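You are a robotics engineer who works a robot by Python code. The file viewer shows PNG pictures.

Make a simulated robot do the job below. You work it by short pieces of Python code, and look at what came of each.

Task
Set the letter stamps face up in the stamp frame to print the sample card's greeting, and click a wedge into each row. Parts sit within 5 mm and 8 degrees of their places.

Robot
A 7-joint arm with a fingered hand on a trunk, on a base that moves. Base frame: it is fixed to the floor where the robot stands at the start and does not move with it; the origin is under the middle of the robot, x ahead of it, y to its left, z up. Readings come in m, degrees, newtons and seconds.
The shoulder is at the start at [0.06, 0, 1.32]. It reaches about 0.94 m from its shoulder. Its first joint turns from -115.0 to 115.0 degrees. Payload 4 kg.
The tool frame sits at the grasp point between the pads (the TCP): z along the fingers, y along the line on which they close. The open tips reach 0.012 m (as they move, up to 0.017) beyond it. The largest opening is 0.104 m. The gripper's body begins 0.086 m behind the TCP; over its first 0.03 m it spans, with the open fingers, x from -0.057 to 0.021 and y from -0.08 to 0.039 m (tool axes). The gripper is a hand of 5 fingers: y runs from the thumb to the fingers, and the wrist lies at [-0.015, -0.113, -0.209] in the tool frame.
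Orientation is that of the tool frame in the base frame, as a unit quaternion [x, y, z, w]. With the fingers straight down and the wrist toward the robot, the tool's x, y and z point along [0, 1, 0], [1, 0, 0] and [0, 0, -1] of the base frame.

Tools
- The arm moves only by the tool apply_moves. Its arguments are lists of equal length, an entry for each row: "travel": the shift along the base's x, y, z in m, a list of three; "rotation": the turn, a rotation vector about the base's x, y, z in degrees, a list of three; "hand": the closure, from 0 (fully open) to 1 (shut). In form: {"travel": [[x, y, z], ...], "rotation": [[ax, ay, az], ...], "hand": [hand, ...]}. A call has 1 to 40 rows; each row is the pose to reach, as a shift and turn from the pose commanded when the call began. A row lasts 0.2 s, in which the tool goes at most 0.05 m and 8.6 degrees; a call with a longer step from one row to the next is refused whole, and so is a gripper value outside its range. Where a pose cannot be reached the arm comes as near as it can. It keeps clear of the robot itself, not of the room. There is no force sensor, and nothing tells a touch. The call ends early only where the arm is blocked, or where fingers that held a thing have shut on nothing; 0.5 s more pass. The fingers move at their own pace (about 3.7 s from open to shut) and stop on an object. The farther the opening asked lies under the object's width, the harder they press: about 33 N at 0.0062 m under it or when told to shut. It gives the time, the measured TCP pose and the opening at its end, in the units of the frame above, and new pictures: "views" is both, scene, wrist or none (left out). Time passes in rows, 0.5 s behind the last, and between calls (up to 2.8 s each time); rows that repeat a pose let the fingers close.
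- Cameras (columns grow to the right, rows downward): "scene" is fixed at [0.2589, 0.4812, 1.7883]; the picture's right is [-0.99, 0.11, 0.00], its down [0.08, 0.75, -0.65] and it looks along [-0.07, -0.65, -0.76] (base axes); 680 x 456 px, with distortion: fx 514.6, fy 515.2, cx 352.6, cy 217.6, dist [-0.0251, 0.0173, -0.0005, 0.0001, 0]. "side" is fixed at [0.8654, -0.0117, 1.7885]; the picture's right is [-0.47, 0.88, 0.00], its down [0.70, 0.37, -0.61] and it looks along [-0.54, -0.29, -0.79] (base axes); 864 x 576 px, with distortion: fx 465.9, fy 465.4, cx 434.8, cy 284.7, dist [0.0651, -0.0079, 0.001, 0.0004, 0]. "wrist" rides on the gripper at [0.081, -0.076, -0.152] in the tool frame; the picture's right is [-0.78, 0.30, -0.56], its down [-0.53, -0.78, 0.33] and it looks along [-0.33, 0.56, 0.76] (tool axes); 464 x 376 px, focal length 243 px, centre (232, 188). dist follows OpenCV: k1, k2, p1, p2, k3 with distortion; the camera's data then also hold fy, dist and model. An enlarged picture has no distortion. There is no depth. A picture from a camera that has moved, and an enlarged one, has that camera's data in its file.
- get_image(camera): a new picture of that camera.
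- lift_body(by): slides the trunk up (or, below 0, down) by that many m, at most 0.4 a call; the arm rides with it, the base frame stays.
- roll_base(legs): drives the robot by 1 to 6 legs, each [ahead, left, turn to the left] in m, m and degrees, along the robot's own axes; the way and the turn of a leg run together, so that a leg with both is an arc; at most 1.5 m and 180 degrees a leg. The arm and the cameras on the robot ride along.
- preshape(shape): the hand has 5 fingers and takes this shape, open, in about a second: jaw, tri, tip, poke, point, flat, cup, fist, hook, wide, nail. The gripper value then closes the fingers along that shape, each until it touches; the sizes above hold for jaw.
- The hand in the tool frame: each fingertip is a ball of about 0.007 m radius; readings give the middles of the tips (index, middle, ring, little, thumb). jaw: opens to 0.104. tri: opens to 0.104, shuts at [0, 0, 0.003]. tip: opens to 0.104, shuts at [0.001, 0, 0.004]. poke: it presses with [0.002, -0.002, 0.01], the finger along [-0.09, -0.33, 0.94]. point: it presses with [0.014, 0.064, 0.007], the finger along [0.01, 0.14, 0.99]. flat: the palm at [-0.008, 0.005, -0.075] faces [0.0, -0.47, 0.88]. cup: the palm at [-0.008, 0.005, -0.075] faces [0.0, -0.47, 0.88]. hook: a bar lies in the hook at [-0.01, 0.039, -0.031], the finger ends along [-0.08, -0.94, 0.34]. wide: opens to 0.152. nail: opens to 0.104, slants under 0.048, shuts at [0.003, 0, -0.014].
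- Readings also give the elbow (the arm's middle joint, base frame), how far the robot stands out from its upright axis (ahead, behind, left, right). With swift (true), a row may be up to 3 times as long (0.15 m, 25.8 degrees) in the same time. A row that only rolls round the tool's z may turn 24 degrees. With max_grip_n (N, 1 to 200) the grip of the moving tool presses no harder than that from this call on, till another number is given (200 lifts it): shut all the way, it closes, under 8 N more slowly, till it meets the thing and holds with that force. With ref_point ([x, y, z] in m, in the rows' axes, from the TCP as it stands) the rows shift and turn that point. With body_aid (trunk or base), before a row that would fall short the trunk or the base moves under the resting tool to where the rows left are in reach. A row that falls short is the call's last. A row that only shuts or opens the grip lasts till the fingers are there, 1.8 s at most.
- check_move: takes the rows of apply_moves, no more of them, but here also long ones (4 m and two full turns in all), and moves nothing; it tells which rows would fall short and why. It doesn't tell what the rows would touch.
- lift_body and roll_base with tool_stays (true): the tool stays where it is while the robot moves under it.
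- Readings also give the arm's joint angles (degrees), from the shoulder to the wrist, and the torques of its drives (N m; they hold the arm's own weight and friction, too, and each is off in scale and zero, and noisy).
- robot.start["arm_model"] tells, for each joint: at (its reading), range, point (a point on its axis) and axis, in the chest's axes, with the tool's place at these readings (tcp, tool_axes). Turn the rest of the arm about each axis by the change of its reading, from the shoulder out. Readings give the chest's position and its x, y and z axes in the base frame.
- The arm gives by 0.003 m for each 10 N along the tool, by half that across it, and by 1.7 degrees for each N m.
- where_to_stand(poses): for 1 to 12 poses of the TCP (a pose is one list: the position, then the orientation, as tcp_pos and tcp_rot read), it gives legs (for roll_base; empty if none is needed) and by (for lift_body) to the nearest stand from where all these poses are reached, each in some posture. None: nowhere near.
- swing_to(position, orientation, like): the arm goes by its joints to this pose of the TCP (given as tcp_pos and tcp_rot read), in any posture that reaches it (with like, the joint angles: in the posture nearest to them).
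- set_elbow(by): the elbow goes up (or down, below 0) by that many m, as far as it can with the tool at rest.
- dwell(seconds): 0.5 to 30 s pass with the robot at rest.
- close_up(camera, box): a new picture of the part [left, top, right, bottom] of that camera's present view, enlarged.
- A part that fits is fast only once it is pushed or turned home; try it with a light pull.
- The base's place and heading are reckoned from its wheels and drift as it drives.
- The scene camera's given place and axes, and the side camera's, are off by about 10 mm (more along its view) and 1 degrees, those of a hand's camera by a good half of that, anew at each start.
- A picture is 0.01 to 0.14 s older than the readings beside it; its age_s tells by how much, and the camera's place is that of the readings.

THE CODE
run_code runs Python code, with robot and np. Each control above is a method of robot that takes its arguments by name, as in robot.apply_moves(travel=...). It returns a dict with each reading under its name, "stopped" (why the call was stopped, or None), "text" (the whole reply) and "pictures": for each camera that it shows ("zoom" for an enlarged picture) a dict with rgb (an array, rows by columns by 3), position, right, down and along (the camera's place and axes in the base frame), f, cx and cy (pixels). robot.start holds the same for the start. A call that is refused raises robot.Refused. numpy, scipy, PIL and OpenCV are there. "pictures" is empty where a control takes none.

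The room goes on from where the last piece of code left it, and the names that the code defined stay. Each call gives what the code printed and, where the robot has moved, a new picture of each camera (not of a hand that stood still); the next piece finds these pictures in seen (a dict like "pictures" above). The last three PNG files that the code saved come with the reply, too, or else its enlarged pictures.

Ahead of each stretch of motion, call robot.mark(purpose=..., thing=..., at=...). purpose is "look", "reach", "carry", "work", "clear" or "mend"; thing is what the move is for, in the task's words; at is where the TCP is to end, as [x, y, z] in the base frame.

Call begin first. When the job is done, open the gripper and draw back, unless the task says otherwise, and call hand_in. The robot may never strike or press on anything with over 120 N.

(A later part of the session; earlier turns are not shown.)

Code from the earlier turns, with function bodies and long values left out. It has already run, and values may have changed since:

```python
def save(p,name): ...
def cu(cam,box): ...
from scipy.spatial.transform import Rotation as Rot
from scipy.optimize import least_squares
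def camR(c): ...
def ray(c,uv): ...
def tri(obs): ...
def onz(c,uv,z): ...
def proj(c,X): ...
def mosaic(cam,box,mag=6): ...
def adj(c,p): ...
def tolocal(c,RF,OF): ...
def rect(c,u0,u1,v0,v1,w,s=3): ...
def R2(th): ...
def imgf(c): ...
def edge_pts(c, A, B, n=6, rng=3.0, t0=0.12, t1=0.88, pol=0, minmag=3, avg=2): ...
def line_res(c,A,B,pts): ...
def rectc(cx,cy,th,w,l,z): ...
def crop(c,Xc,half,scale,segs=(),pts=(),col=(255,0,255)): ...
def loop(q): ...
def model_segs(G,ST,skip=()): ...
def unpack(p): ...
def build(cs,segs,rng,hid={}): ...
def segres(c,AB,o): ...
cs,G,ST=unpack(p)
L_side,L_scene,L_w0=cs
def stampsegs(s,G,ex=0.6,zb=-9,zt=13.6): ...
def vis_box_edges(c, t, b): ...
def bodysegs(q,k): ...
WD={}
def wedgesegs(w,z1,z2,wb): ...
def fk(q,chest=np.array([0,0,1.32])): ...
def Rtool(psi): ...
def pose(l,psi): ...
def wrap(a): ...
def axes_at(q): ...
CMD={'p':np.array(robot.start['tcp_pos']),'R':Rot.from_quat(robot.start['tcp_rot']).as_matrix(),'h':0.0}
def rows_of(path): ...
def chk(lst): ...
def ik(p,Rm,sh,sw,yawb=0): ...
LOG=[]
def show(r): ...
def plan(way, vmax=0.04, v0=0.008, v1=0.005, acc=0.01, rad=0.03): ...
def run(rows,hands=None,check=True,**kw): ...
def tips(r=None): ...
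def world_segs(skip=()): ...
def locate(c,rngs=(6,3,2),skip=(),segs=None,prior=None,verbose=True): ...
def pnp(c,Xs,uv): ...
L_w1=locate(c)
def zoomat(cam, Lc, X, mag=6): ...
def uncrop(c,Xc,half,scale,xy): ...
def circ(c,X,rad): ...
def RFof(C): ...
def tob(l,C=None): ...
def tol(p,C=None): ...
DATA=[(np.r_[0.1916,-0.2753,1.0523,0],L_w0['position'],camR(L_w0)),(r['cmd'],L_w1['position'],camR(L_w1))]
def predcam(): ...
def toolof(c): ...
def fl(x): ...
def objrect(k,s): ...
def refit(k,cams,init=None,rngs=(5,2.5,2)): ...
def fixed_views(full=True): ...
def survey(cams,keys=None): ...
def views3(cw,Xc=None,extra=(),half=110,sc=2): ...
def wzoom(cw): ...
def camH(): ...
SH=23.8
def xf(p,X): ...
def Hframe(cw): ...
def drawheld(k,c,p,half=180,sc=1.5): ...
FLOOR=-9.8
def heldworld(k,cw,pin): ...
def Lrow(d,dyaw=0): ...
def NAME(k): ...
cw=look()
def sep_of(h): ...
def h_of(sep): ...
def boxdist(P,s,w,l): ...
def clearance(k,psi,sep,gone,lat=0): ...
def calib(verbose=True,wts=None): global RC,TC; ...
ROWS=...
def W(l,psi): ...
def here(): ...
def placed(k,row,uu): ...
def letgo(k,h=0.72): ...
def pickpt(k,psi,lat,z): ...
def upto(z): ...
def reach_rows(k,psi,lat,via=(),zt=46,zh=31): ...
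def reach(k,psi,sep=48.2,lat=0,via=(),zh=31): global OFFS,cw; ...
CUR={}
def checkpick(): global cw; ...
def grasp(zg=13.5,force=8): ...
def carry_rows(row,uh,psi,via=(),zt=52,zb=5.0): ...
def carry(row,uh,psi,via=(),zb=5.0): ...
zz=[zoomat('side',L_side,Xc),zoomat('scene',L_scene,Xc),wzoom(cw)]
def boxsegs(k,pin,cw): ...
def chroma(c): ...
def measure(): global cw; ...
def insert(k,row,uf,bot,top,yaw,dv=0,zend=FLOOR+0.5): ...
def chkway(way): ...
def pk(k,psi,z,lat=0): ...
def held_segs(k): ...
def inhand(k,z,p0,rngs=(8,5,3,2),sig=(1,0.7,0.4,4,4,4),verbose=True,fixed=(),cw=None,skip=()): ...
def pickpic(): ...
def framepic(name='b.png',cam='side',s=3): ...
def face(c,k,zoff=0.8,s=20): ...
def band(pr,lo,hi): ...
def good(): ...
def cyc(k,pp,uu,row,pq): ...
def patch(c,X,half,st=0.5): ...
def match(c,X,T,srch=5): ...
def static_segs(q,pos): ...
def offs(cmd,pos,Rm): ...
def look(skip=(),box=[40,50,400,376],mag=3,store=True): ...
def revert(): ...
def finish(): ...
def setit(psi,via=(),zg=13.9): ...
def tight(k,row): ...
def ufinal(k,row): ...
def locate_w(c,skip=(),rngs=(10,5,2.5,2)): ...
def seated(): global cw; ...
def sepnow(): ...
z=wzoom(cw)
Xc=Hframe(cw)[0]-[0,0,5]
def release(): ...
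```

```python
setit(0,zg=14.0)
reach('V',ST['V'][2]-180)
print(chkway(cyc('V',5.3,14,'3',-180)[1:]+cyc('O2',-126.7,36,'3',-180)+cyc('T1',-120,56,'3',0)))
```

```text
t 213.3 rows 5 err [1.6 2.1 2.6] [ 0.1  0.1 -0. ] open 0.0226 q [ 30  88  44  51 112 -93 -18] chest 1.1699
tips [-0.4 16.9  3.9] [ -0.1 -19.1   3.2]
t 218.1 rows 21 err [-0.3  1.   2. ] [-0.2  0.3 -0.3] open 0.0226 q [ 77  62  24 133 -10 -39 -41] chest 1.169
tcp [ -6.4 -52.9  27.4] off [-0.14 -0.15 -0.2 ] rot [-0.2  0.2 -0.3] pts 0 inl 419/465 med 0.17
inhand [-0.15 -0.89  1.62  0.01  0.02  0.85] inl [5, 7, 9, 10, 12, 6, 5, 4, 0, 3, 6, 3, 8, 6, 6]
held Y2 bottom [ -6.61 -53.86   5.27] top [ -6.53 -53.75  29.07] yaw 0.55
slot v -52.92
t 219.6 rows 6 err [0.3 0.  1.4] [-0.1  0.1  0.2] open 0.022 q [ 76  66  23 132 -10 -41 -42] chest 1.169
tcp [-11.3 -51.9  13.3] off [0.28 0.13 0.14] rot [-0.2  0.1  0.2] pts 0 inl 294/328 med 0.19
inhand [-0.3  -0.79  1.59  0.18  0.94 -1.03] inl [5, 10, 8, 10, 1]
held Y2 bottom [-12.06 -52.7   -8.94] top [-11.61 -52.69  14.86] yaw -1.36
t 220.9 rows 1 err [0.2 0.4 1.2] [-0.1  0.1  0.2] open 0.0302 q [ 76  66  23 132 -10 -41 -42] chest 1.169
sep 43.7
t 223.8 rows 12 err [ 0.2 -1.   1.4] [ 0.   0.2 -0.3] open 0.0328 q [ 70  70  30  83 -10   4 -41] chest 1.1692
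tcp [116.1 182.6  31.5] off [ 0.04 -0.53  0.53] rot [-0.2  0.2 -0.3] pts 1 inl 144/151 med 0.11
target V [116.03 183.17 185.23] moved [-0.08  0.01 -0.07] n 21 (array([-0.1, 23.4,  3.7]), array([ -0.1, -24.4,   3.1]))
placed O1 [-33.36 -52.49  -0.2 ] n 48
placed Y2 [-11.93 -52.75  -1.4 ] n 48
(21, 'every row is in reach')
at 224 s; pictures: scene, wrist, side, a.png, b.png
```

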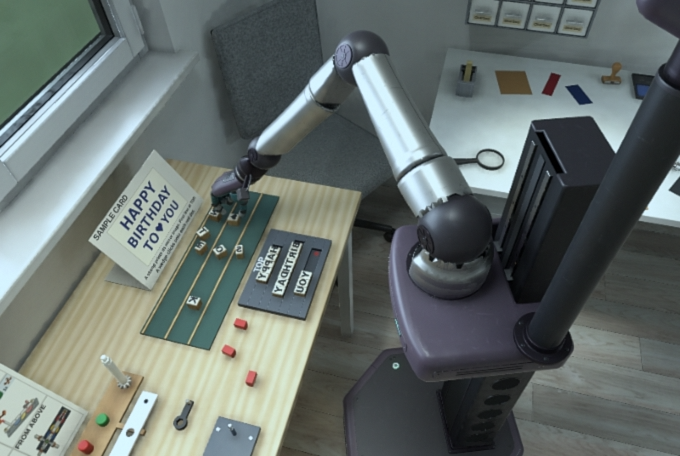

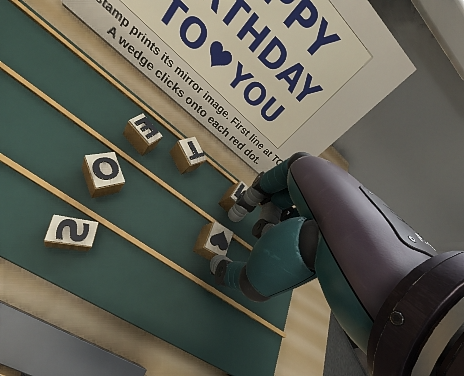

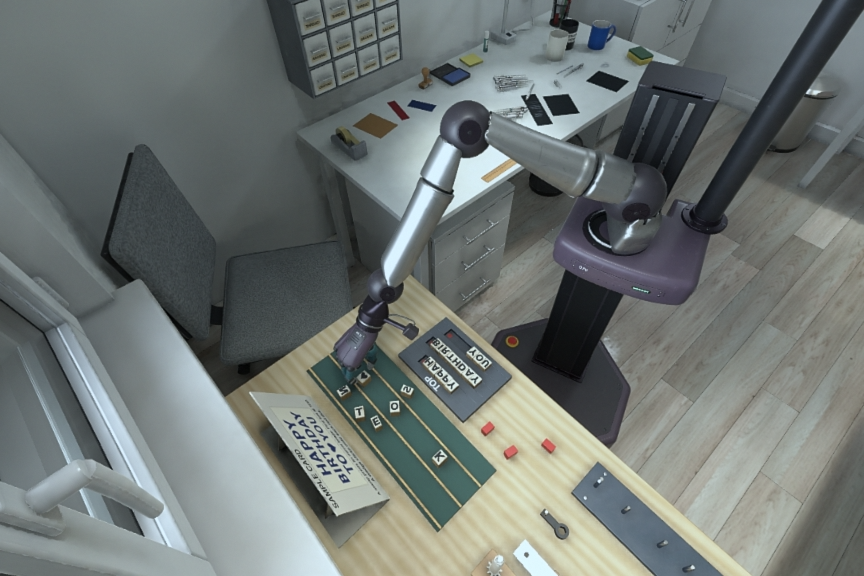

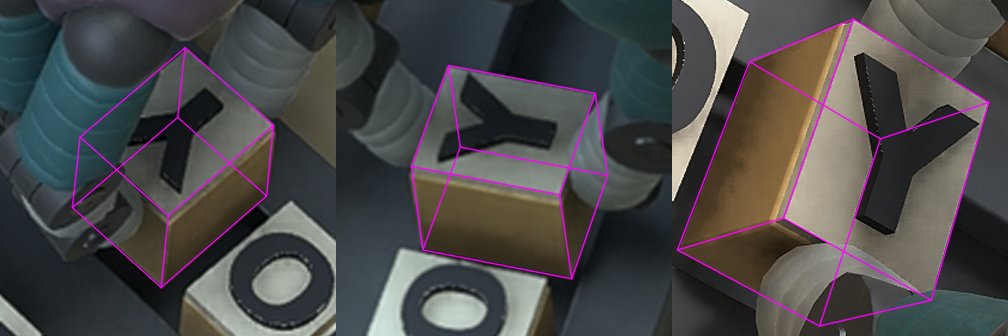

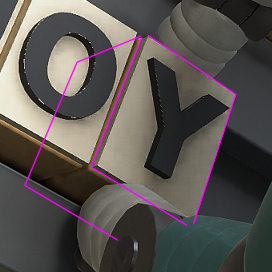

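```python
setit(-180,zg=14.0)
reach('O2',ST['O2'][2]-180)
```

```text
t 226.7 rows 5 err [ 0.1 -0.8  0.8] [-0.1  0.1 -0.3] open 0.0229 q [ 70  73  30  81 -11   3 -41] chest 1.1691
tips [ 0.  16.1  4.1] [  0.6 -19.7   2.9]
t 233.0 rows 28 err [0.2 0.4 1.3] [-0.1  0.1  0. ] open 0.0228 q [ 53  65  24  97 146 -65  12] chest 1.1707
tcp [ 15.3 -52.9  27.9] off [-0.05  0.26  0.23] rot [-0.  -0.2  0.1] pts 0 inl 217/269 med 0.26
inhand [-0.75 -0.99  1.91  1.1   0.1   0.66] inl [6, 7, 9, 10, 12, 6, 10, 1, 1, 0, 1, 0, 0, 0, 0]
held V bottom [ 16.16 -52.36   5.99] top [ 16.02 -51.87  29.79] yaw -179.28
slot v -52.92
t 235.1 rows 6 err [1.3 1.4 1.6] [ 0.   0.2 -0.3] open 0.0228 q [ 52  67  24  96 146 -64  13] chest 1.1707
tcp [  8.3 -53.9  12.5] off [-0.96 -0.2  -0.38] rot [ 0.  -0.3 -0.3] pts 0 inl 189/247 med 0.28
inhand [-0.66 -0.75  1.93  1.2  -0.35  0.93] inl [6, 8, 10, 10, 10]
held V bottom [  8.94 -53.63  -9.37] top [  8.99 -53.12  14.42] yaw 179.91
t 236.4 rows 1 err [1.2 1.  1.1] [ 0.   0.2 -0.3] open 0.0296 q [ 52  67  23  96 146 -64  13] chest 1.1707
sep 43.8
t 239.4 rows 12 err [0.5 0.2 1.7] [0.2 0.1 0. ] open 0.033 q [ 34  79  26  57 124 -82 -30] chest 1.1699
tcp [ 10.3 175.7  32.2] off [ 0.43 -0.19  1.21] rot [ 0.2 -0.1 -0. ] pts 0 inl 148/159 med 0.11
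target O2 [  9.89 175.95  53.29] moved [0.01 0.05 0.04] n 17 (array([ 0. , 23.9,  3.7]), array([ -0.3, -24.2,   3.1]))
placed Y2 [-12.25 -52.77  -0.56] n 47
placed V [  9.69 -52.79  -0.14] n 47
at 239 s; pictures: scene, wrist, side, a.png, b.png
```

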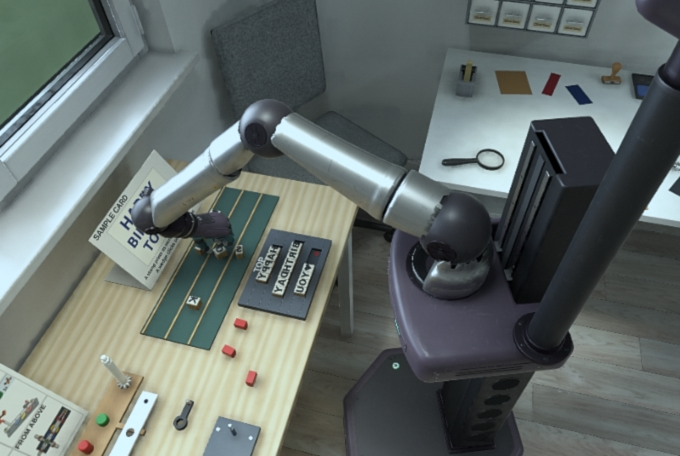

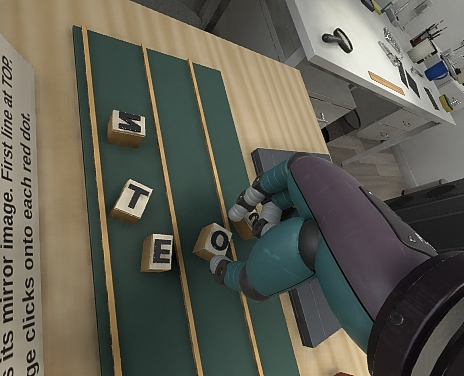

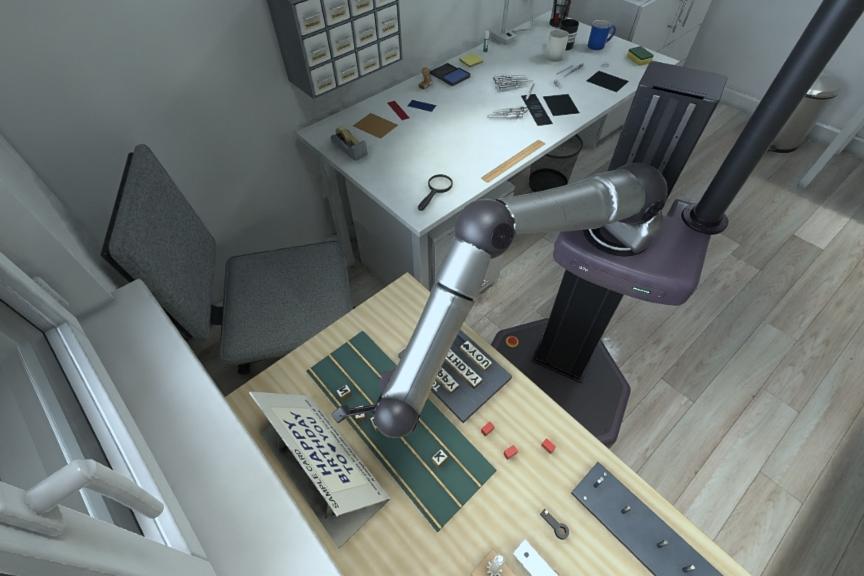

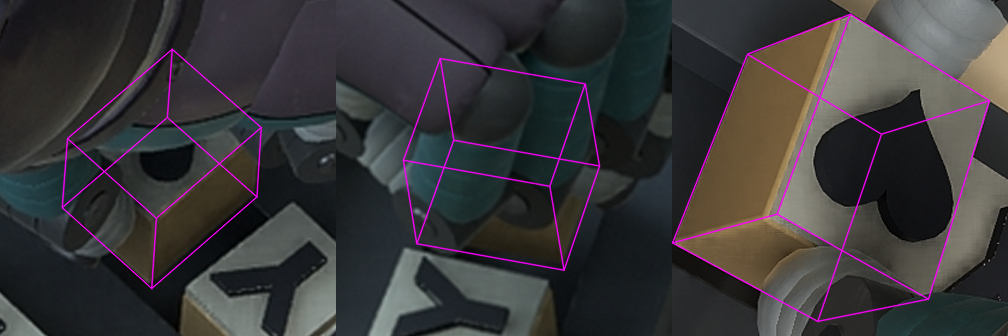

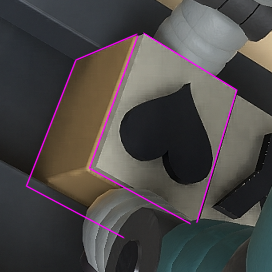

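```python
Xc=cw['position'];zs2=[zoomat('side',L_side,Xc),zoomat('scene',L_scene,Xc)]
pic=np.hstack([crop(z,Xc,150,1.2,circ(z,Xc,25)) for z in zs2])
cp=pickpt('T1',0,0,14)+R2(-120)@camH()['position'];print(cp,np.hypot(cp[1]-395,cp[2]-154))
setit(-180,zg=14.1)
save(pic,'c.png')
```

```text
[ 27.2121 357.5029 179.1043] 45.12489550292928
t 242.1 rows 5 err [0.4 1.3 0.7] [0.2 0.  0. ] open 0.0227 q [ 34  81  26  55 123 -81 -29] chest 1.1699
tips [-0.9 16.5  3.8] [  0.1 -18.9   2.5]
t 245.1 rows 12 err [ 1.6 -0.9  0.9] [ 0.2 -0.   0.1] open 0.0228 q [ 56  65  24  95 144 -66  10] chest 1.1704
tcp [ 37.  -52.3  26.4] off [ 0.15  0.82 -1.39] rot [-0.   0.1 -0. ] pts 0 inl 200/247 med 0.25
inhand [ 0.96  0.2   2.28 -0.35 -0.08  1.83] inl [6, 8, 0, 10, 12, 6, 10, 0, 3, 1, 0, 3, 0, 0, 0]
held O2 bottom [ 35.99 -52.39   4.83] top [ 36.05 -52.51  28.63] yaw -178.20
slot v -52.92
t 246.6 rows 6 err [ 0.7 -0.3  1.6] [ 0.2 -0.   0.1] open 0.0228 q [ 55  67  24  94 145 -65  11] chest 1.1704
tcp [ 32.7 -53.7  12.4] off [ 0.08 -0.43 -0.74] rot [-0.   0.   0.1] pts 0 inl 170/219 med 0.29
inhand [ 1.02  0.36  2.28  0.03 -0.42  2.12] inl [6, 5, 9, 10, 8]
held O2 bottom [ 31.44 -54.12  -9.11] top [ 31.62 -54.08  14.69] yaw -179.63
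t 247.9 rows 1 err [ 0.9 -0.   1.5] [0.3 0.  0.1] open 0.0293 q [ 55  67  24  94 145 -65  11] chest 1.1704
sep 44.2
at 248 s; pictures: scene, wrist, side, a.png, b.png, c.png
```

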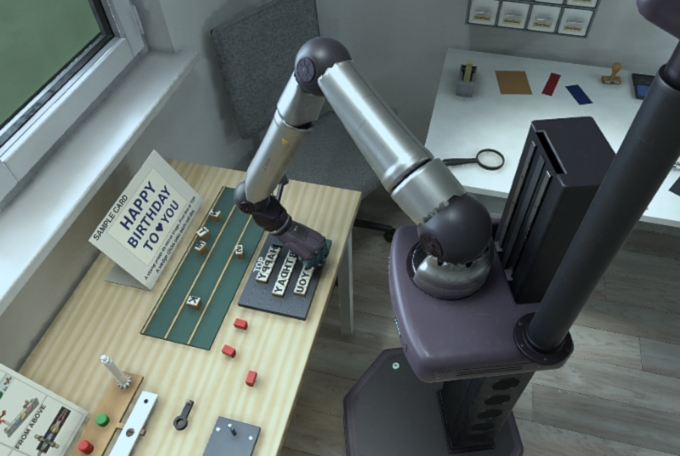

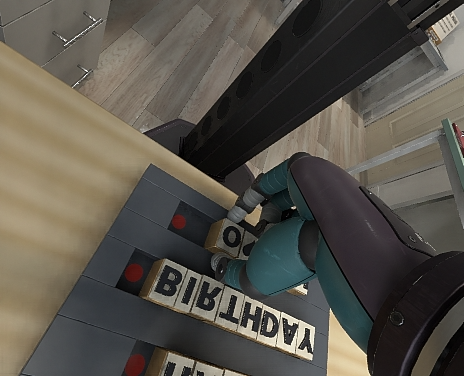

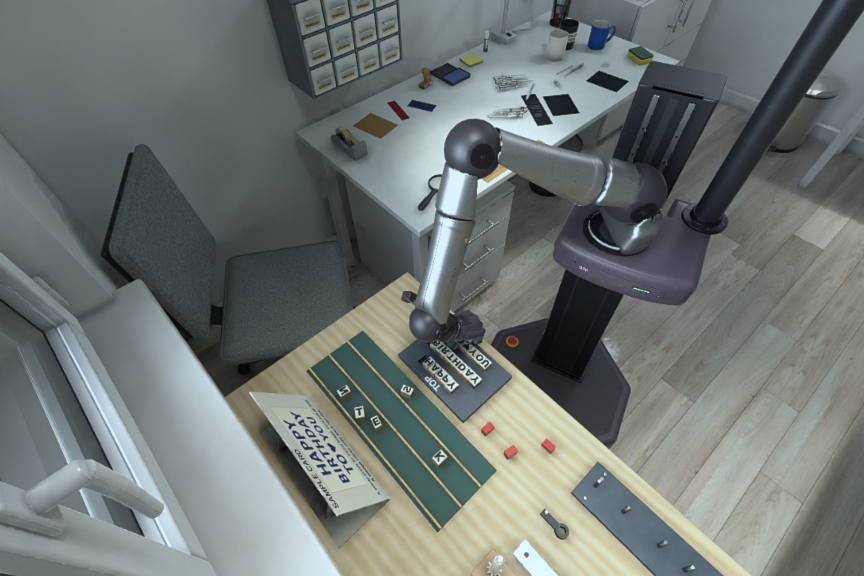

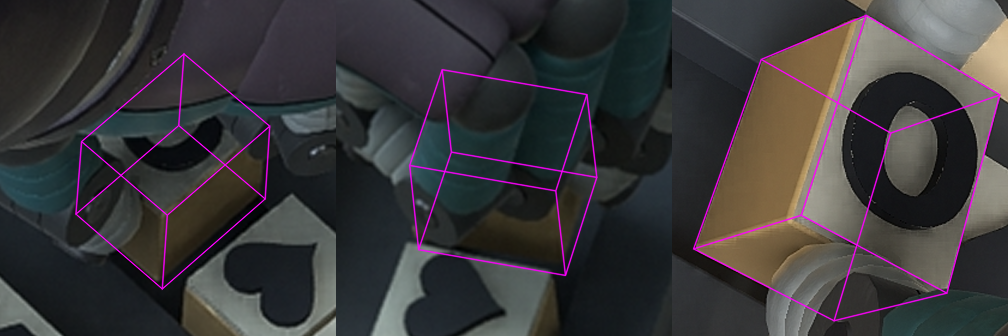

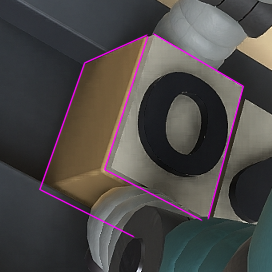

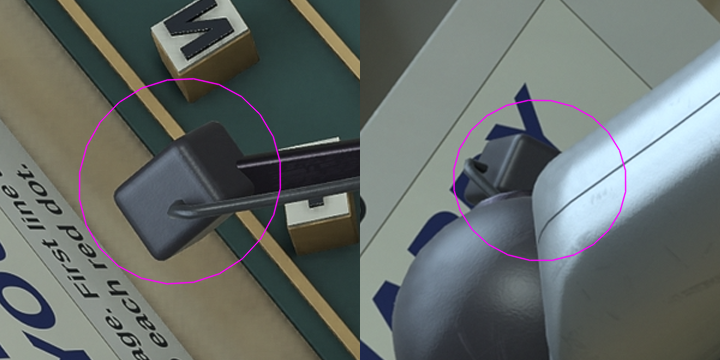

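```python
reach('T1',ST['T1'][2])
setit(0,zg=14.1)
print(chkway([upto(46)]+cyc('W1',-2.8,58,'1',0)+cyc('W2',-11,85,'2',0)+cyc('W3',-88.8,70,'3',0)))
reach('W1',WD['W1'][2],47.5,zh=23);pickpic()
```

```text
t 251.1 rows 13 err [ 0.7 -0.8  0.2] [ 0.4 -0.  -0.2] open 0.0318 q [ 32  88  26  33 121 -85 -48] chest 1.1693
tcp [ 53.9 242.1  30.4] off [ 0.98  0.72 -0.63] rot [ 0.2  0.1 -0.3] pts 4 inl 95/102 med 0.07
target T1 [  53.08  241.5  -119.94] moved [ 0.16  0.09 -0.05] n 16 (array([ 0.5, 23. ,  3.6]), array([  0.7, -24.3,   2.7]))
placed V [  9.67 -52.79  -0.12] n 47
placed O2 [ 31.98 -53.44  -0.01] n 48
t 253.6 rows 5 err [0.9 1.2 1.4] [ 0.3 -0.1 -0.2] open 0.0213 q [ 32  90  26  32 120 -84 -47] chest 1.1693
tips [ 1.7 16.2  4.2] [ -0.5 -20.4   3.1]
t 258.3 rows 20 err [-0.3  0.6  2. ] [-0.2  0.1 -0.2] open 0.0211 q [ 83  60  20 127 -26 -30 -31] chest 1.171
tcp [ 57.6 -52.8  27.3] off [ 0.08 -0.08 -0.43] rot [ 0.1  0.2 -0.2] pts 0 inl 474/567 med 0.19
inhand [-1.75 -1.01  1.37  0.06  1.29 -0.94] inl [6, 8, 8, 10, 5, 6, 3, 4, 6, 3, 8, 2, 6, 6, 8]
held T1 bottom [ 55.26 -53.77   4.91] top [ 55.88 -53.81  28.7 ] yaw -1.14
slot v -52.92
Traceback (most recent call last):
  File "code58", line 3, in <module>
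    setit(0,zg=14.1)
    ~~~~~^^^^^^^^^^^
  File "code44", line 12, in setit
    grasp(zg);carry(row,ufinal(k,row)+5.5,psi,via,zb=5.5);good();finish()
                                                          ~~~~^^
  File "code39", line 4, in good
    if not(n[0]+n[2]+n[5]+n[6]>=20 and n[3]>=8 and n[4]>=4 and abs(d[:3]).max()<1.6 and abs(d[3:]).max()<2.6): raise RuntimeError('check the held part')
                                                                                                               ^^^^^^^^^^^^^^^^^^^^^^^^^^^^^^^^^^^^^^^^^
RuntimeError: check the held part
at 258 s; pictures: scene, wrist, side, a.png
```

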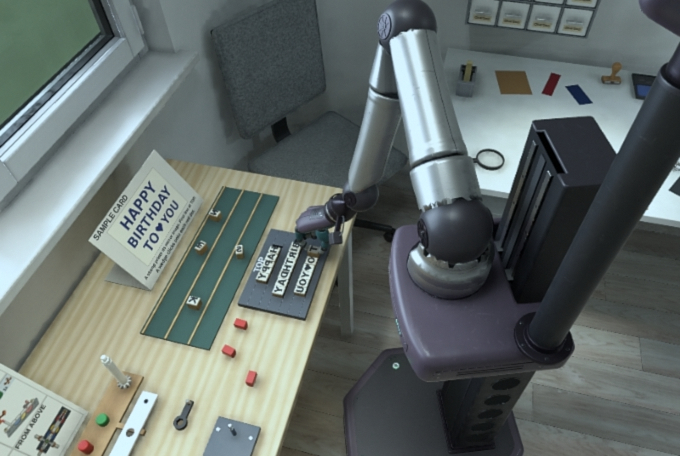

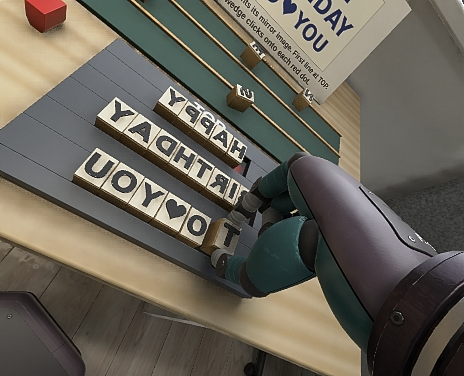

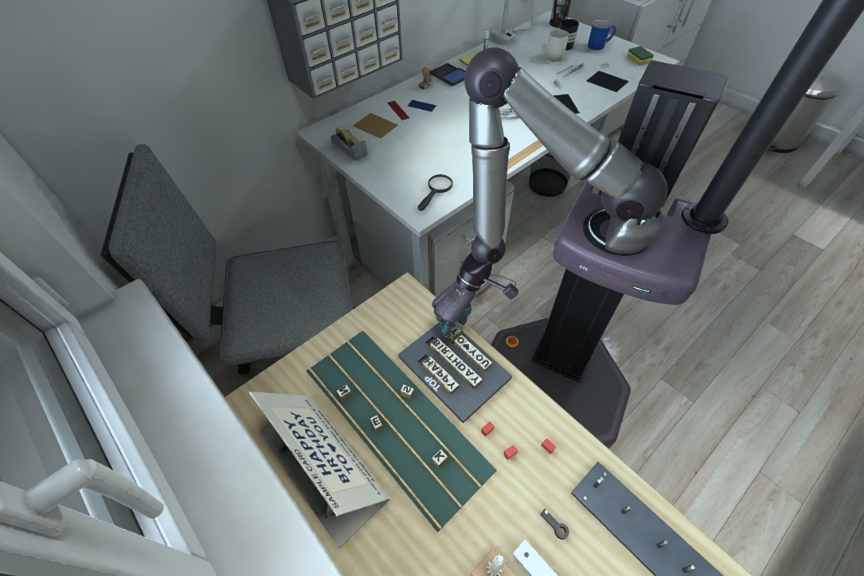

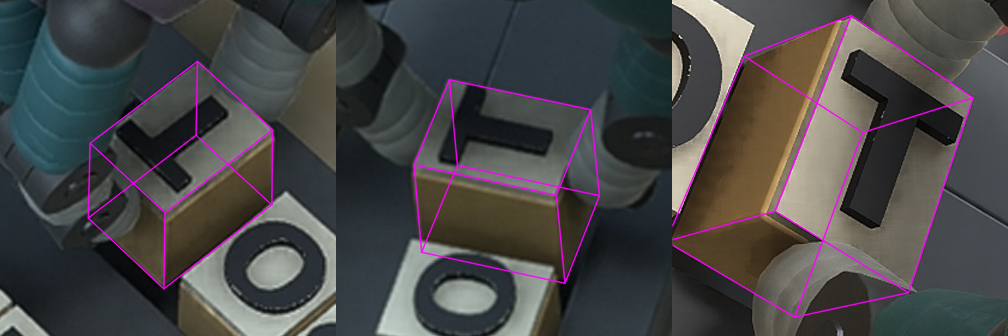

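```python
b,t,y=CUR['held'];b[0]=t[0]-0.2
finish()
print(chkway([upto(46)]+cyc('W1',-2.8,58,'1',0)+cyc('W2',-11,85,'2',0)+cyc('W3',-88.8,70,'3',0)))
reach('W1',WD['W1'][2],47.5,zh=23);pickpic()
FV=fixed_views()
for i in '123':
    o=[]
    for k in ROWS[i][:-1]:
        s,n=refit(k,FV,rngs=(3,2,2));o.append('%s %.1f %.1f %.1f n%d'%(k,*s,n))
        if n>=16: ST[k][:3]=s
    print(' | '.join(o),'gap %.2f'%(G['r'+i]-ST[k][0]-ST[k][3]/2-0.4))
save(np.hstack([rect(c,-100,115,-80,80,FLOOR+SH,2.5) for c in FV]),'b.png')
```

```text
t 259.8 rows 6 err [-1.2  0.8  1.2] [-0.1  0.1 -0.1] open 0.0212 q [ 82  63  19 126 -27 -31 -32] chest 1.171
tcp [ 54.2 -52.3  12.9] off [ 0.37 -0.33 -0.4 ] rot [ 0.   0.2 -0.1] pts 0 inl 365/444 med 0.20
inhand [-1.4  -0.91  1.38  0.08  1.12  0.31] inl [6, 8, 8, 10, 1]
held T1 bottom [ 52.22 -53.19  -9.51] top [ 52.79 -53.21  14.28] yaw 1.34
t 261.3 rows 1 err [-1.2  0.8  1.2] [-0.2  0.  -0.1] open 0.0291 q [ 82  63  19 126 -27 -31 -32] chest 1.171
sep 44.0
(21, 'every row is in reach')
t 264.2 rows 11 err [-1.1  1.3  0.4] [0.1 0.3 0. ] open 0.0322 q [ 35  62  24 121  25 -42 -33] chest 1.1694
tcp [-162.8   52.3   22.5] off [-0.12 -1.11 -0.48] rot [-0.2  0.4  0.1] pts 5 inl 168/219 med 0.24
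target W1 [-162.59   53.45   -2.72] moved [0.13 0.01 0.05] n 20 (array([-0.7, 22.9,  4. ]), array([  0. , -24.8,   2.8]))
placed O2 [ 31.95 -53.43   0.12] n 47
placed T1 [ 52.86 -53.28   1.2 ] n 48
Y3 -39.4 45.3 -0.1 n25 | P2 -19.5 44.2 0.0 n24 | P1 -1.6 44.2 0.1 n24 | A1 19.1 44.8 -0.1 n24 | H1 40.6 44.6 0.1 n24 gap 16.84
Y1 -66.1 -4.6 -0.8 n30 | A2 -44.6 -4.4 -0.9 n24 | D -23.6 -3.8 -0.2 n24 | H2 -4.1 -4.0 -0.1 n24 | T2 15.4 -4.2 -0.1 n24 | R 35.3 -4.6 -0.1 n32 | I 51.5 -3.6 -0.4 n33 | B 66.7 -3.7 -0.3 n34 gap 18.10
U -53.2 -52.7 -0.1 n48 | O1 -33.4 -52.5 -0.2 n48 | Y2 -12.2 -52.8 -0.6 n48 | V 9.7 -52.8 -0.1 n47 | O2 32.0 -53.4 0.2 n45 | T1 52.9 -53.3 1.2 n48 gap 16.67
at 264 s; pictures: scene, wrist, side, a.png, b.png
```

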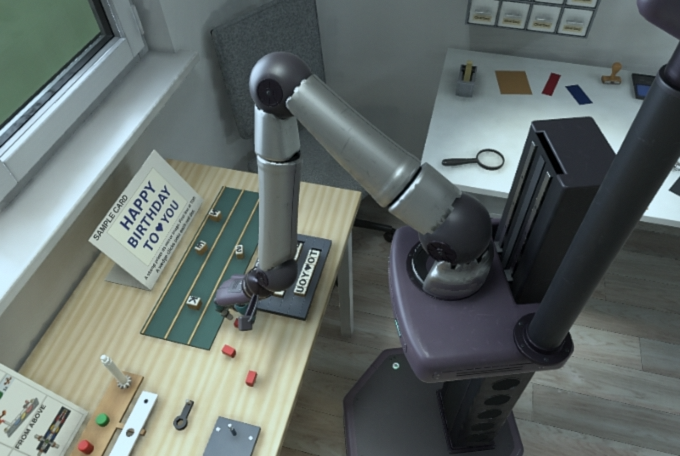

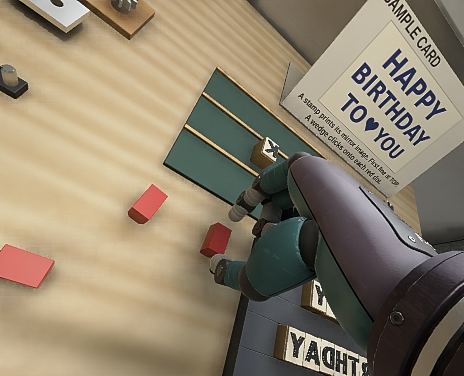

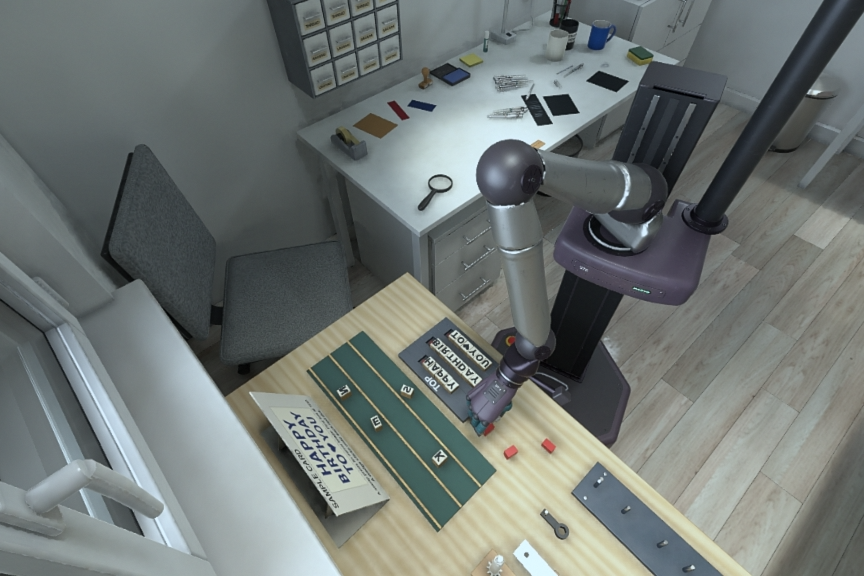

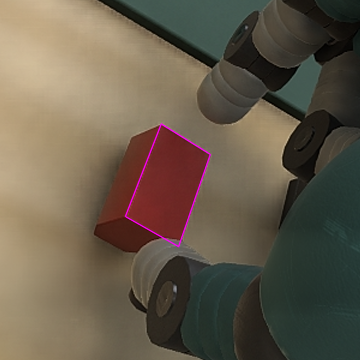

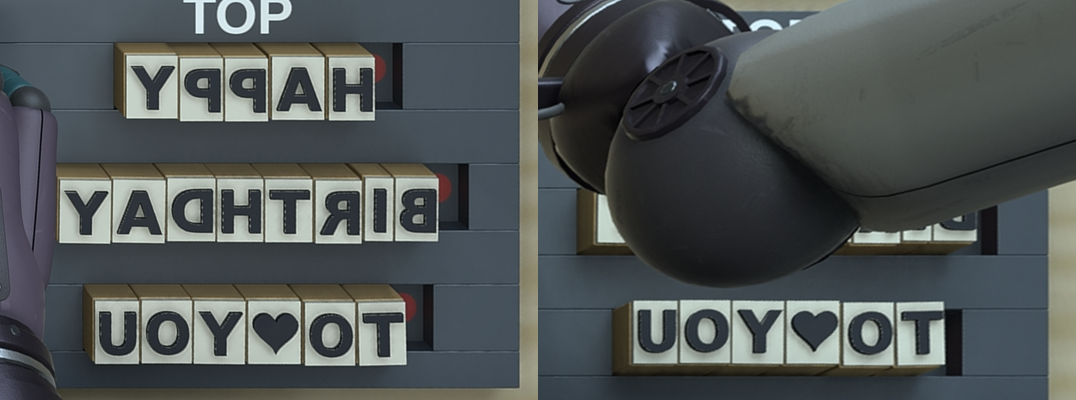

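```python
w=WD['W1'];zw_=zoomat('wrist',cw,[w[0],w[1],-3])
def wpts(w,q):
    return rectc(*w),rectc(w[0],w[1],w[2],w[3],w[4],q[0]),rectc(w[0],w[1],w[2],q[2],w[4],q[1])
from scipy.spatial import ConvexHull
q=np.array([-6.,-13.4,11.])
for rng in (4,2.5):
    ob=[]
    for c,ks in ((L_side,WD),(L_scene,WD),(L_w0,WD),(L_w1,['W1','W2']),(zw_,['W1'])):
        cc=dict(c);f_=imgf(c);cc['_f']=np.repeat((200*(f_[...,0]-f_[...,1])/(f_[...,0]+f_[...,1]+10))[...,None],3,2)
        for k in ks:
            Pn=np.vstack(wpts(WD[k],q));h=ConvexHull(proj(c,Pn)).vertices
            for i,j in zip(h,np.roll(h,1)):
                if max(i,j)>=4: ob.append((c,k,i,j,edge_pts(cc,Pn[i],Pn[j],5,rng,0.2,0.8,avg=1)))
    s=least_squares(lambda q:np.concatenate([line_res(c,*np.vstack(wpts(WD[k],q))[[i,j]],p_) for c,k,i,j,p_ in ob]),q,loss='cauchy',f_scale=0.5);q=s.x;print(q,np.median(abs(s.fun)))
WH=7.1-q[1];WM=7.1-q[0];WB=q[2]
save(crop(zw_,[w[0],w[1],-3],140,2,wedgesegs(w,*q)),'a.png')
```

```text
[ -6.7523 -14.4285  10.5446] 0.49350562845010715
[ -7.0203 -14.4373  10.3857] 0.499160215595916
at 264 s; pictures: a.png
```

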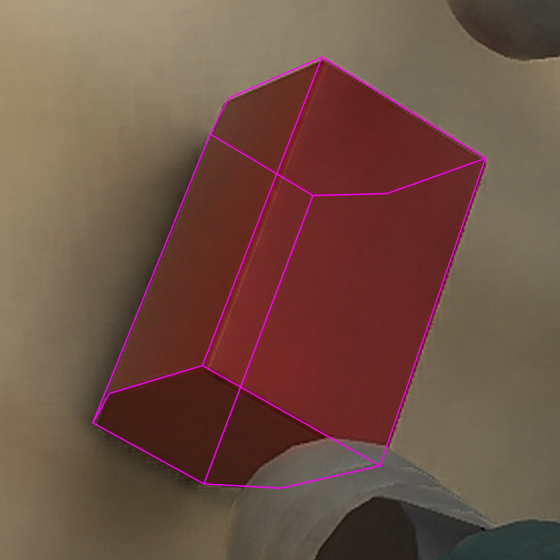

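```python
WH=21.2;WM=13.8;WB=10.4
_hs2=held_segs
def held_segs(k):
    if k in ST: return _hs2(k)
    w,L=WD[k][3:5];t=rectc(0,0,0,w,L,0);m=rectc(0,0,0,w,L,-WM);b=rectc(0,0,0,WB,L,-WH)
    return [(t[0],t[1],4,.08,.3),(t[1],t[2],10,.25,.95),(t[2],t[3],10,.05,.95),(t[0],m[0],5,.15,.9),(b[3],b[0],12,.15,.92),(b[0],b[1],6,.08,.5),(t[3],m[3],10,.1,.9)]
def heldworld(k,cw,pin):
    p,RH=Hframe(cw);h=SH if k in ST else WH
    bot=p+RH@xf(pin,[0,0,-h]);top=p+RH@pin[:3];Rw=RH@Rot.from_rotvec(np.radians(pin[3:])).as_matrix()
    yaw=np.degrees(np.arctan2(Rw[1,0],Rw[0,0]));print('held',k,'bottom',bot.round(2),'top',top.round(2),'yaw %.2f'%yaw);return bot,top,yaw
def boxsegs(k,pin,cw):
    p,RH=Hframe(cw);w,L=WD[k][3:5];t,m,b=[xf(pin,x)@RH.T+p for x in (rectc(0,0,0,w,L,0),rectc(0,0,0,w,L,-WM),rectc(0,0,0,WB,L,-WH))]
    return loop(t)+loop(b)+list(zip(t,m))+list(zip(m,b))
def inwedge(k,z,p0,fixed,cw,rngs=(8,5,3,2),sig=(1,.7,.5,4,4,4),skip=()):
    c=dict(z);c.update(camH());pw,RH=Hframe(cw);cams=[c]
    for q in fixed:
        o=dict(q);Rm=RH.T@camR(q);o.update(position=RH.T@(q['position']-pw),right=Rm[:,0],down=Rm[:,1],along=Rm[:,2]);cams.append(o)
    red=[]
    for o in cams:
        f_=imgf(o);a=dict(o);a['_f']=np.repeat((f_[...,0]-f_[...,1])[...,None],3,2);red.append(a)
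    S=held_segs(k);tl=loop(rectc(0,0,0,*WD[k][3:5],0));p=np.array(p0,float);p0=p.copy()
    for rng in rngs:
        ob=[]
        for i,(A,B,n,t0,t1) in enumerate(S):
            if i in skip: continue
            ob.append((c,A,B,edge_pts(c,xf(p,A),xf(p,B),n,rng,t0,t1,minmag=3,avg=3) if i in (0,3) else edge_pts(red[0],xf(p,A),xf(p,B),n,rng,t0,t1,pol=1,minmag=3,avg=3)))
        if rng<=3:
            for o in red[1:]:
                for j,(A,B) in enumerate(tl):
                    far=(o['position']-xf(p,A))@np.array([[0,-1,0],[1,0,0],[0,1,0],[-1,0,0]][j])<0
                    ob.append((o,A,B,edge_pts(o,xf(p,A),xf(p,B),8,2.5,.08,.92,pol=1,minmag=12 if far else 5,avg=1)))
        def f(x): return [line_res(o,xf(x,A),xf(x,B),q) for o,A,B,q in ob]
        for it in range(4):
            e=np.concatenate(f(p));w_=1/np.sqrt(1+(e/(max(.7,rng/5)*(3 if it==0 else 1)))**2)
            p=least_squares(lambda x:np.r_[w_*np.concatenate(f(x)),(x-p0)/np.array(sig)],p).x
    CUR['inl']=[int((abs(a)<.9).sum()) for a in f(p)];print('inhand',p.round(2),CUR['inl']);return p
def measure(p0=None,**kw):
    global cw,zz
    k=CUR['k'];cw=look();z=wzoom(cw);Xc=Hframe(cw)[0]-[0,0,10];zz=[zoomat('side',L_side,Xc),zoomat('scene',L_scene,Xc),z]
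    pin=inwedge(k,z,CUR['pin'] if p0 is None else p0,zz[:2],cw,**kw);CUR['pin2']=pin
    CUR['held']=heldworld(k,cw,pin)
    sg=boxsegs(k,pin,cw);save(np.hstack([crop(zz[0],Xc,70,2.8,sg),crop(zz[1],Xc,70,2.8,sg),crop(zz[2],Xc,140,1.4,sg)]),'a.png')
def uw(row):
    k=ROWS[row][-2];return (G['r'+row]+ST[k][0]+ST[k][3]/2+0.4)/2-0.2
print([uw(i) for i in '123'])
grasp(7.0);carry('1',uw('1')+0.3,0,zb=13.5)
```

```text
[np.float64(58.32157726336135), np.float64(84.50404689734695), np.float64(70.88034524260986)]
t 266.8 rows 5 err [-0.9  2.7 -1.2] [0.1 0.3 0. ] open 0.0193 q [ 35  65  24 119  24 -43 -32] chest 1.1694
tips [ 0.  16.9  4.4] [  0.3 -19.8   3.1]
t 269.6 rows 11 err [ 0.5 -0.3 -0.3] [ 0.2  0.1 -0.2] open 0.0193 q [ 74  61  25 114 -12 -20 -35] chest 1.1693
tcp [58.7 44.7 33.2] off [ 0.02 -0.6  -0.48] rot [-0.2  0.4 -0.1] pts 0 inl 383/489 med 0.24
inhand [ 0.8  -0.4   1.02 -0.44  0.03  0.5 ] [1, 10, 6, 3, 10, 0, 10, 4, 8, 4, 0, 1, 8, 7, 0]
held W1 bottom [59.36 44.03 13.02] top [59.55 44.28 34.22] yaw 0.38
at 270 s; pictures: scene, wrist, side, a.png
```

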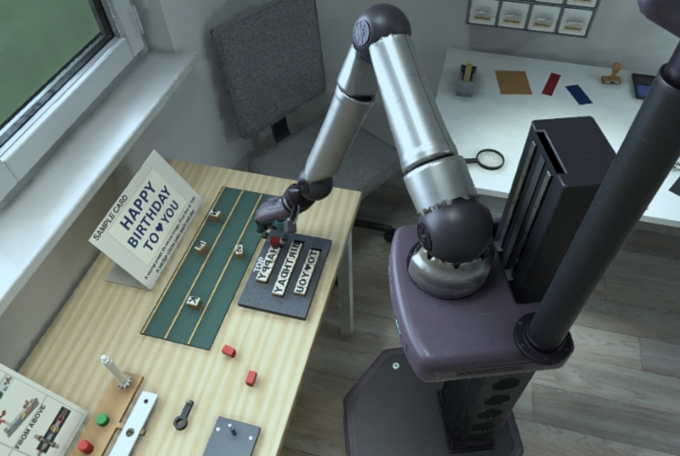

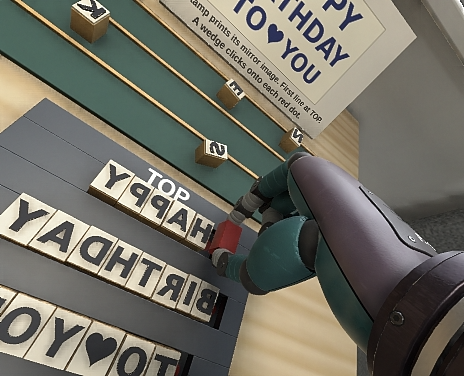

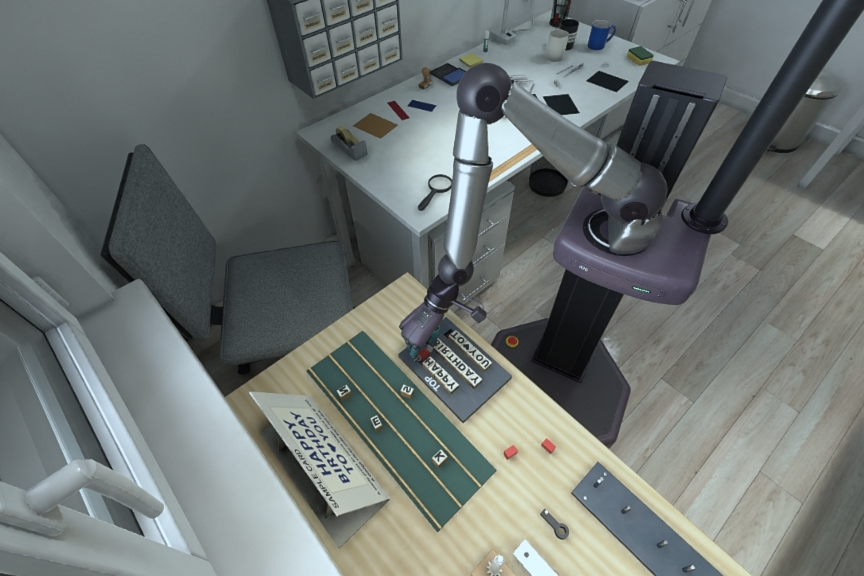

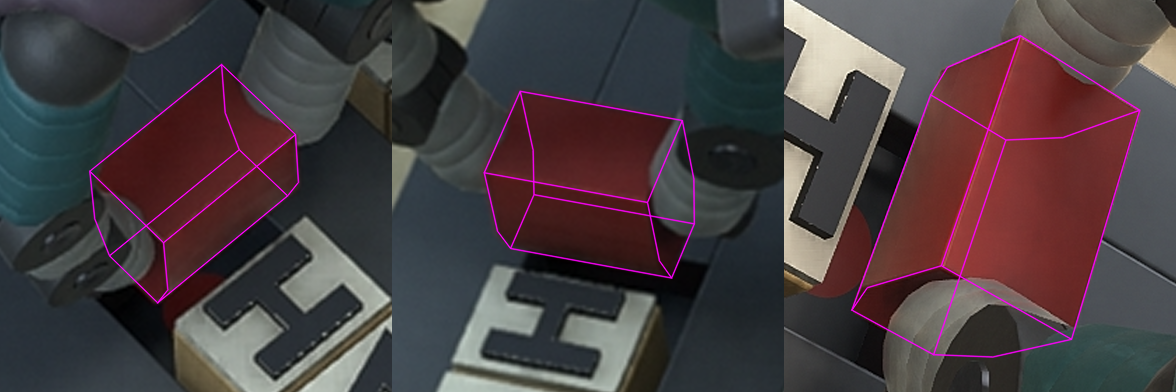

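```python
def inswedge(zend=FLOOR-0.2,**kw):
    k,row=CUR['k'],CUR['row'];b,t,y=CUR['held'];e=revert();b=b+e;t=t+e
    du=uw(row)-(b[0]+t[0])/2;dv=G['v'+row]-b[1];dy=-((y+45)%90-45);assert abs(du)<3.5 and abs(dv)<3 and abs(dy)<4
    zs=[b[2]-2.5,6,1.5,-2,-5.5,-8,zend+0.6,zend]
    rows=[Lrow([du+(0.4 if z>0 else 0),dv,z-b[2]],dy) for z in zs]
    robot.mark(purpose='work',thing='wedge',at=fl(rows[-1][:3]));return run(rows,1.0,**kw)
tq0=LOG[-1]['joint torques']
r=inswedge();print(tq0,r['joint torques'],tips())
measure(CUR['pin2'],skip=(4,5,6,3),sig=(1,1,2,4,4,4))
```

```text
t 271.4 rows 8 err [1.4 1.9 2.2] [0.1 0.1 0.1] open 0.0193 q [ 73  64  24 112 -12 -22 -35] chest 1.1693
[-0.31, -16.81, 3.44, -1.6, -0.3, -0.69, -0.1] [0.03, -16.38, 3.24, -0.8, -0.42, -0.54, -0.08] (array([ 0. , 16.9,  4.4]), array([  0.3, -19.8,   3.1]))
tcp [56.7 46.2 11.8] off [-0.82  0.23  1.26] rot [-0.2  0.4  0.2] pts 0 inl 346/441 med 0.27
inhand [ 0.85 -0.52  1.4  -0.79 -1.21  0.4 ] [1, 10, 7, 4, 7, 3, 8, 1, 8, 6, 7]
held W1 bottom [57.87 45.36 -8.04] top [57.56 45.72 13.16] yaw 0.25
at 271 s; pictures: scene, wrist, side, a.png
```

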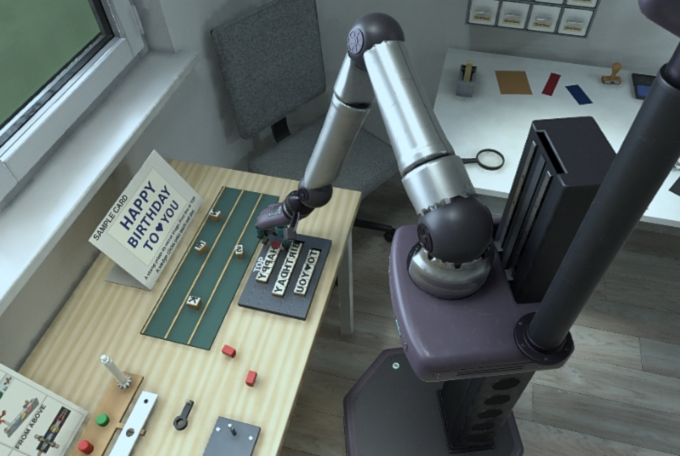

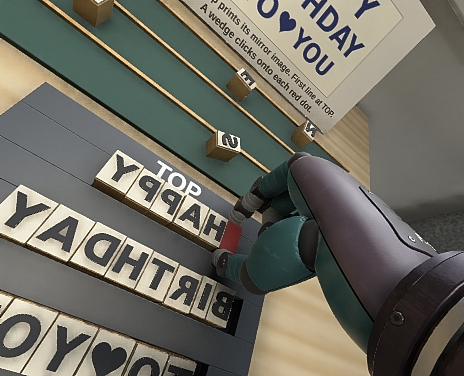

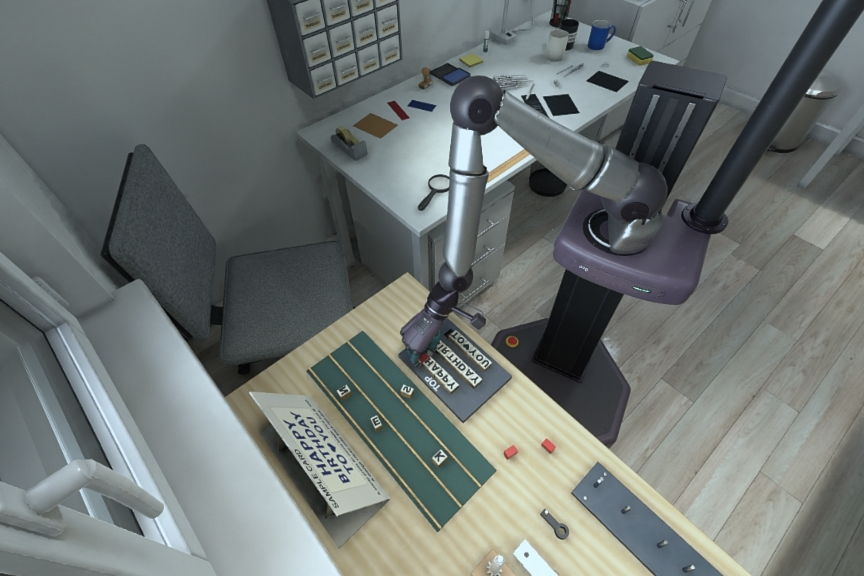

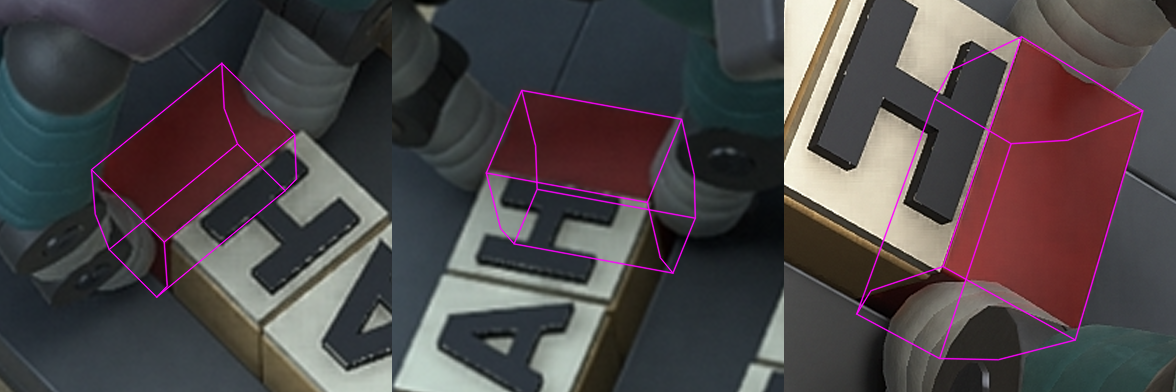

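```python
rows=[Lrow([0.3,-0.2,-d]) for d in (1.5,3,4)]
robot.mark(purpose='work',thing='wedge',at=fl(rows[-1][:3]));r=run(rows,1.0);print(r['joint torques'],tips())
_look=look
def look(skip=(),box=[40,50,400,376],mag=3,store=True):
    if not CUR.get('contact'): return _look(skip,box,mag,store)
    M=mosaic('wrist',box,mag);M.update({k:cw[k] for k in('position','right','down','along')})
    M['position']=M['position']+np.array([0,0,CUR.get('dz',0)])
    c=locate_w(M,skip);p,Rt=toolof(c);print('tcp',p.round(1),'off',offs(here(),c['position'],camR(c)).round(2),c['q']);return c
CUR['contact']=True;DATA.pop()
measure(CUR['pin2'],skip=(4,5,6,3),sig=(1,1,2,4,4,4))
```

```text
t 272.2 rows 3 err [1.8 1.8 5.9] [0.  0.  0.3] open 0.0199 q [ 73  64  24 112 -13 -22 -35] chest 1.1693
[-1.21, -12.93, 1.15, -0.57, -0.14, 0.13, -0.15] (array([ 1.6, 15.9,  4.1]), array([  0.3, -19.8,   3.1]))
tcp [57.  46.4 11.5] off [-0.85  0.63  4.99] pts 0 inl 345/442 med 0.28
inhand [ 0.85 -0.85  1.3  -0.02 -1.33  0.24] [2, 10, 7, 4, 7, 3, 8, 1, 8, 8, 8]
held W1 bottom [58.18 45.57 -8.4 ] top [57.83 45.59 12.8 ] yaw 0.14
at 272 s; pictures: scene, wrist, side, a.png
```

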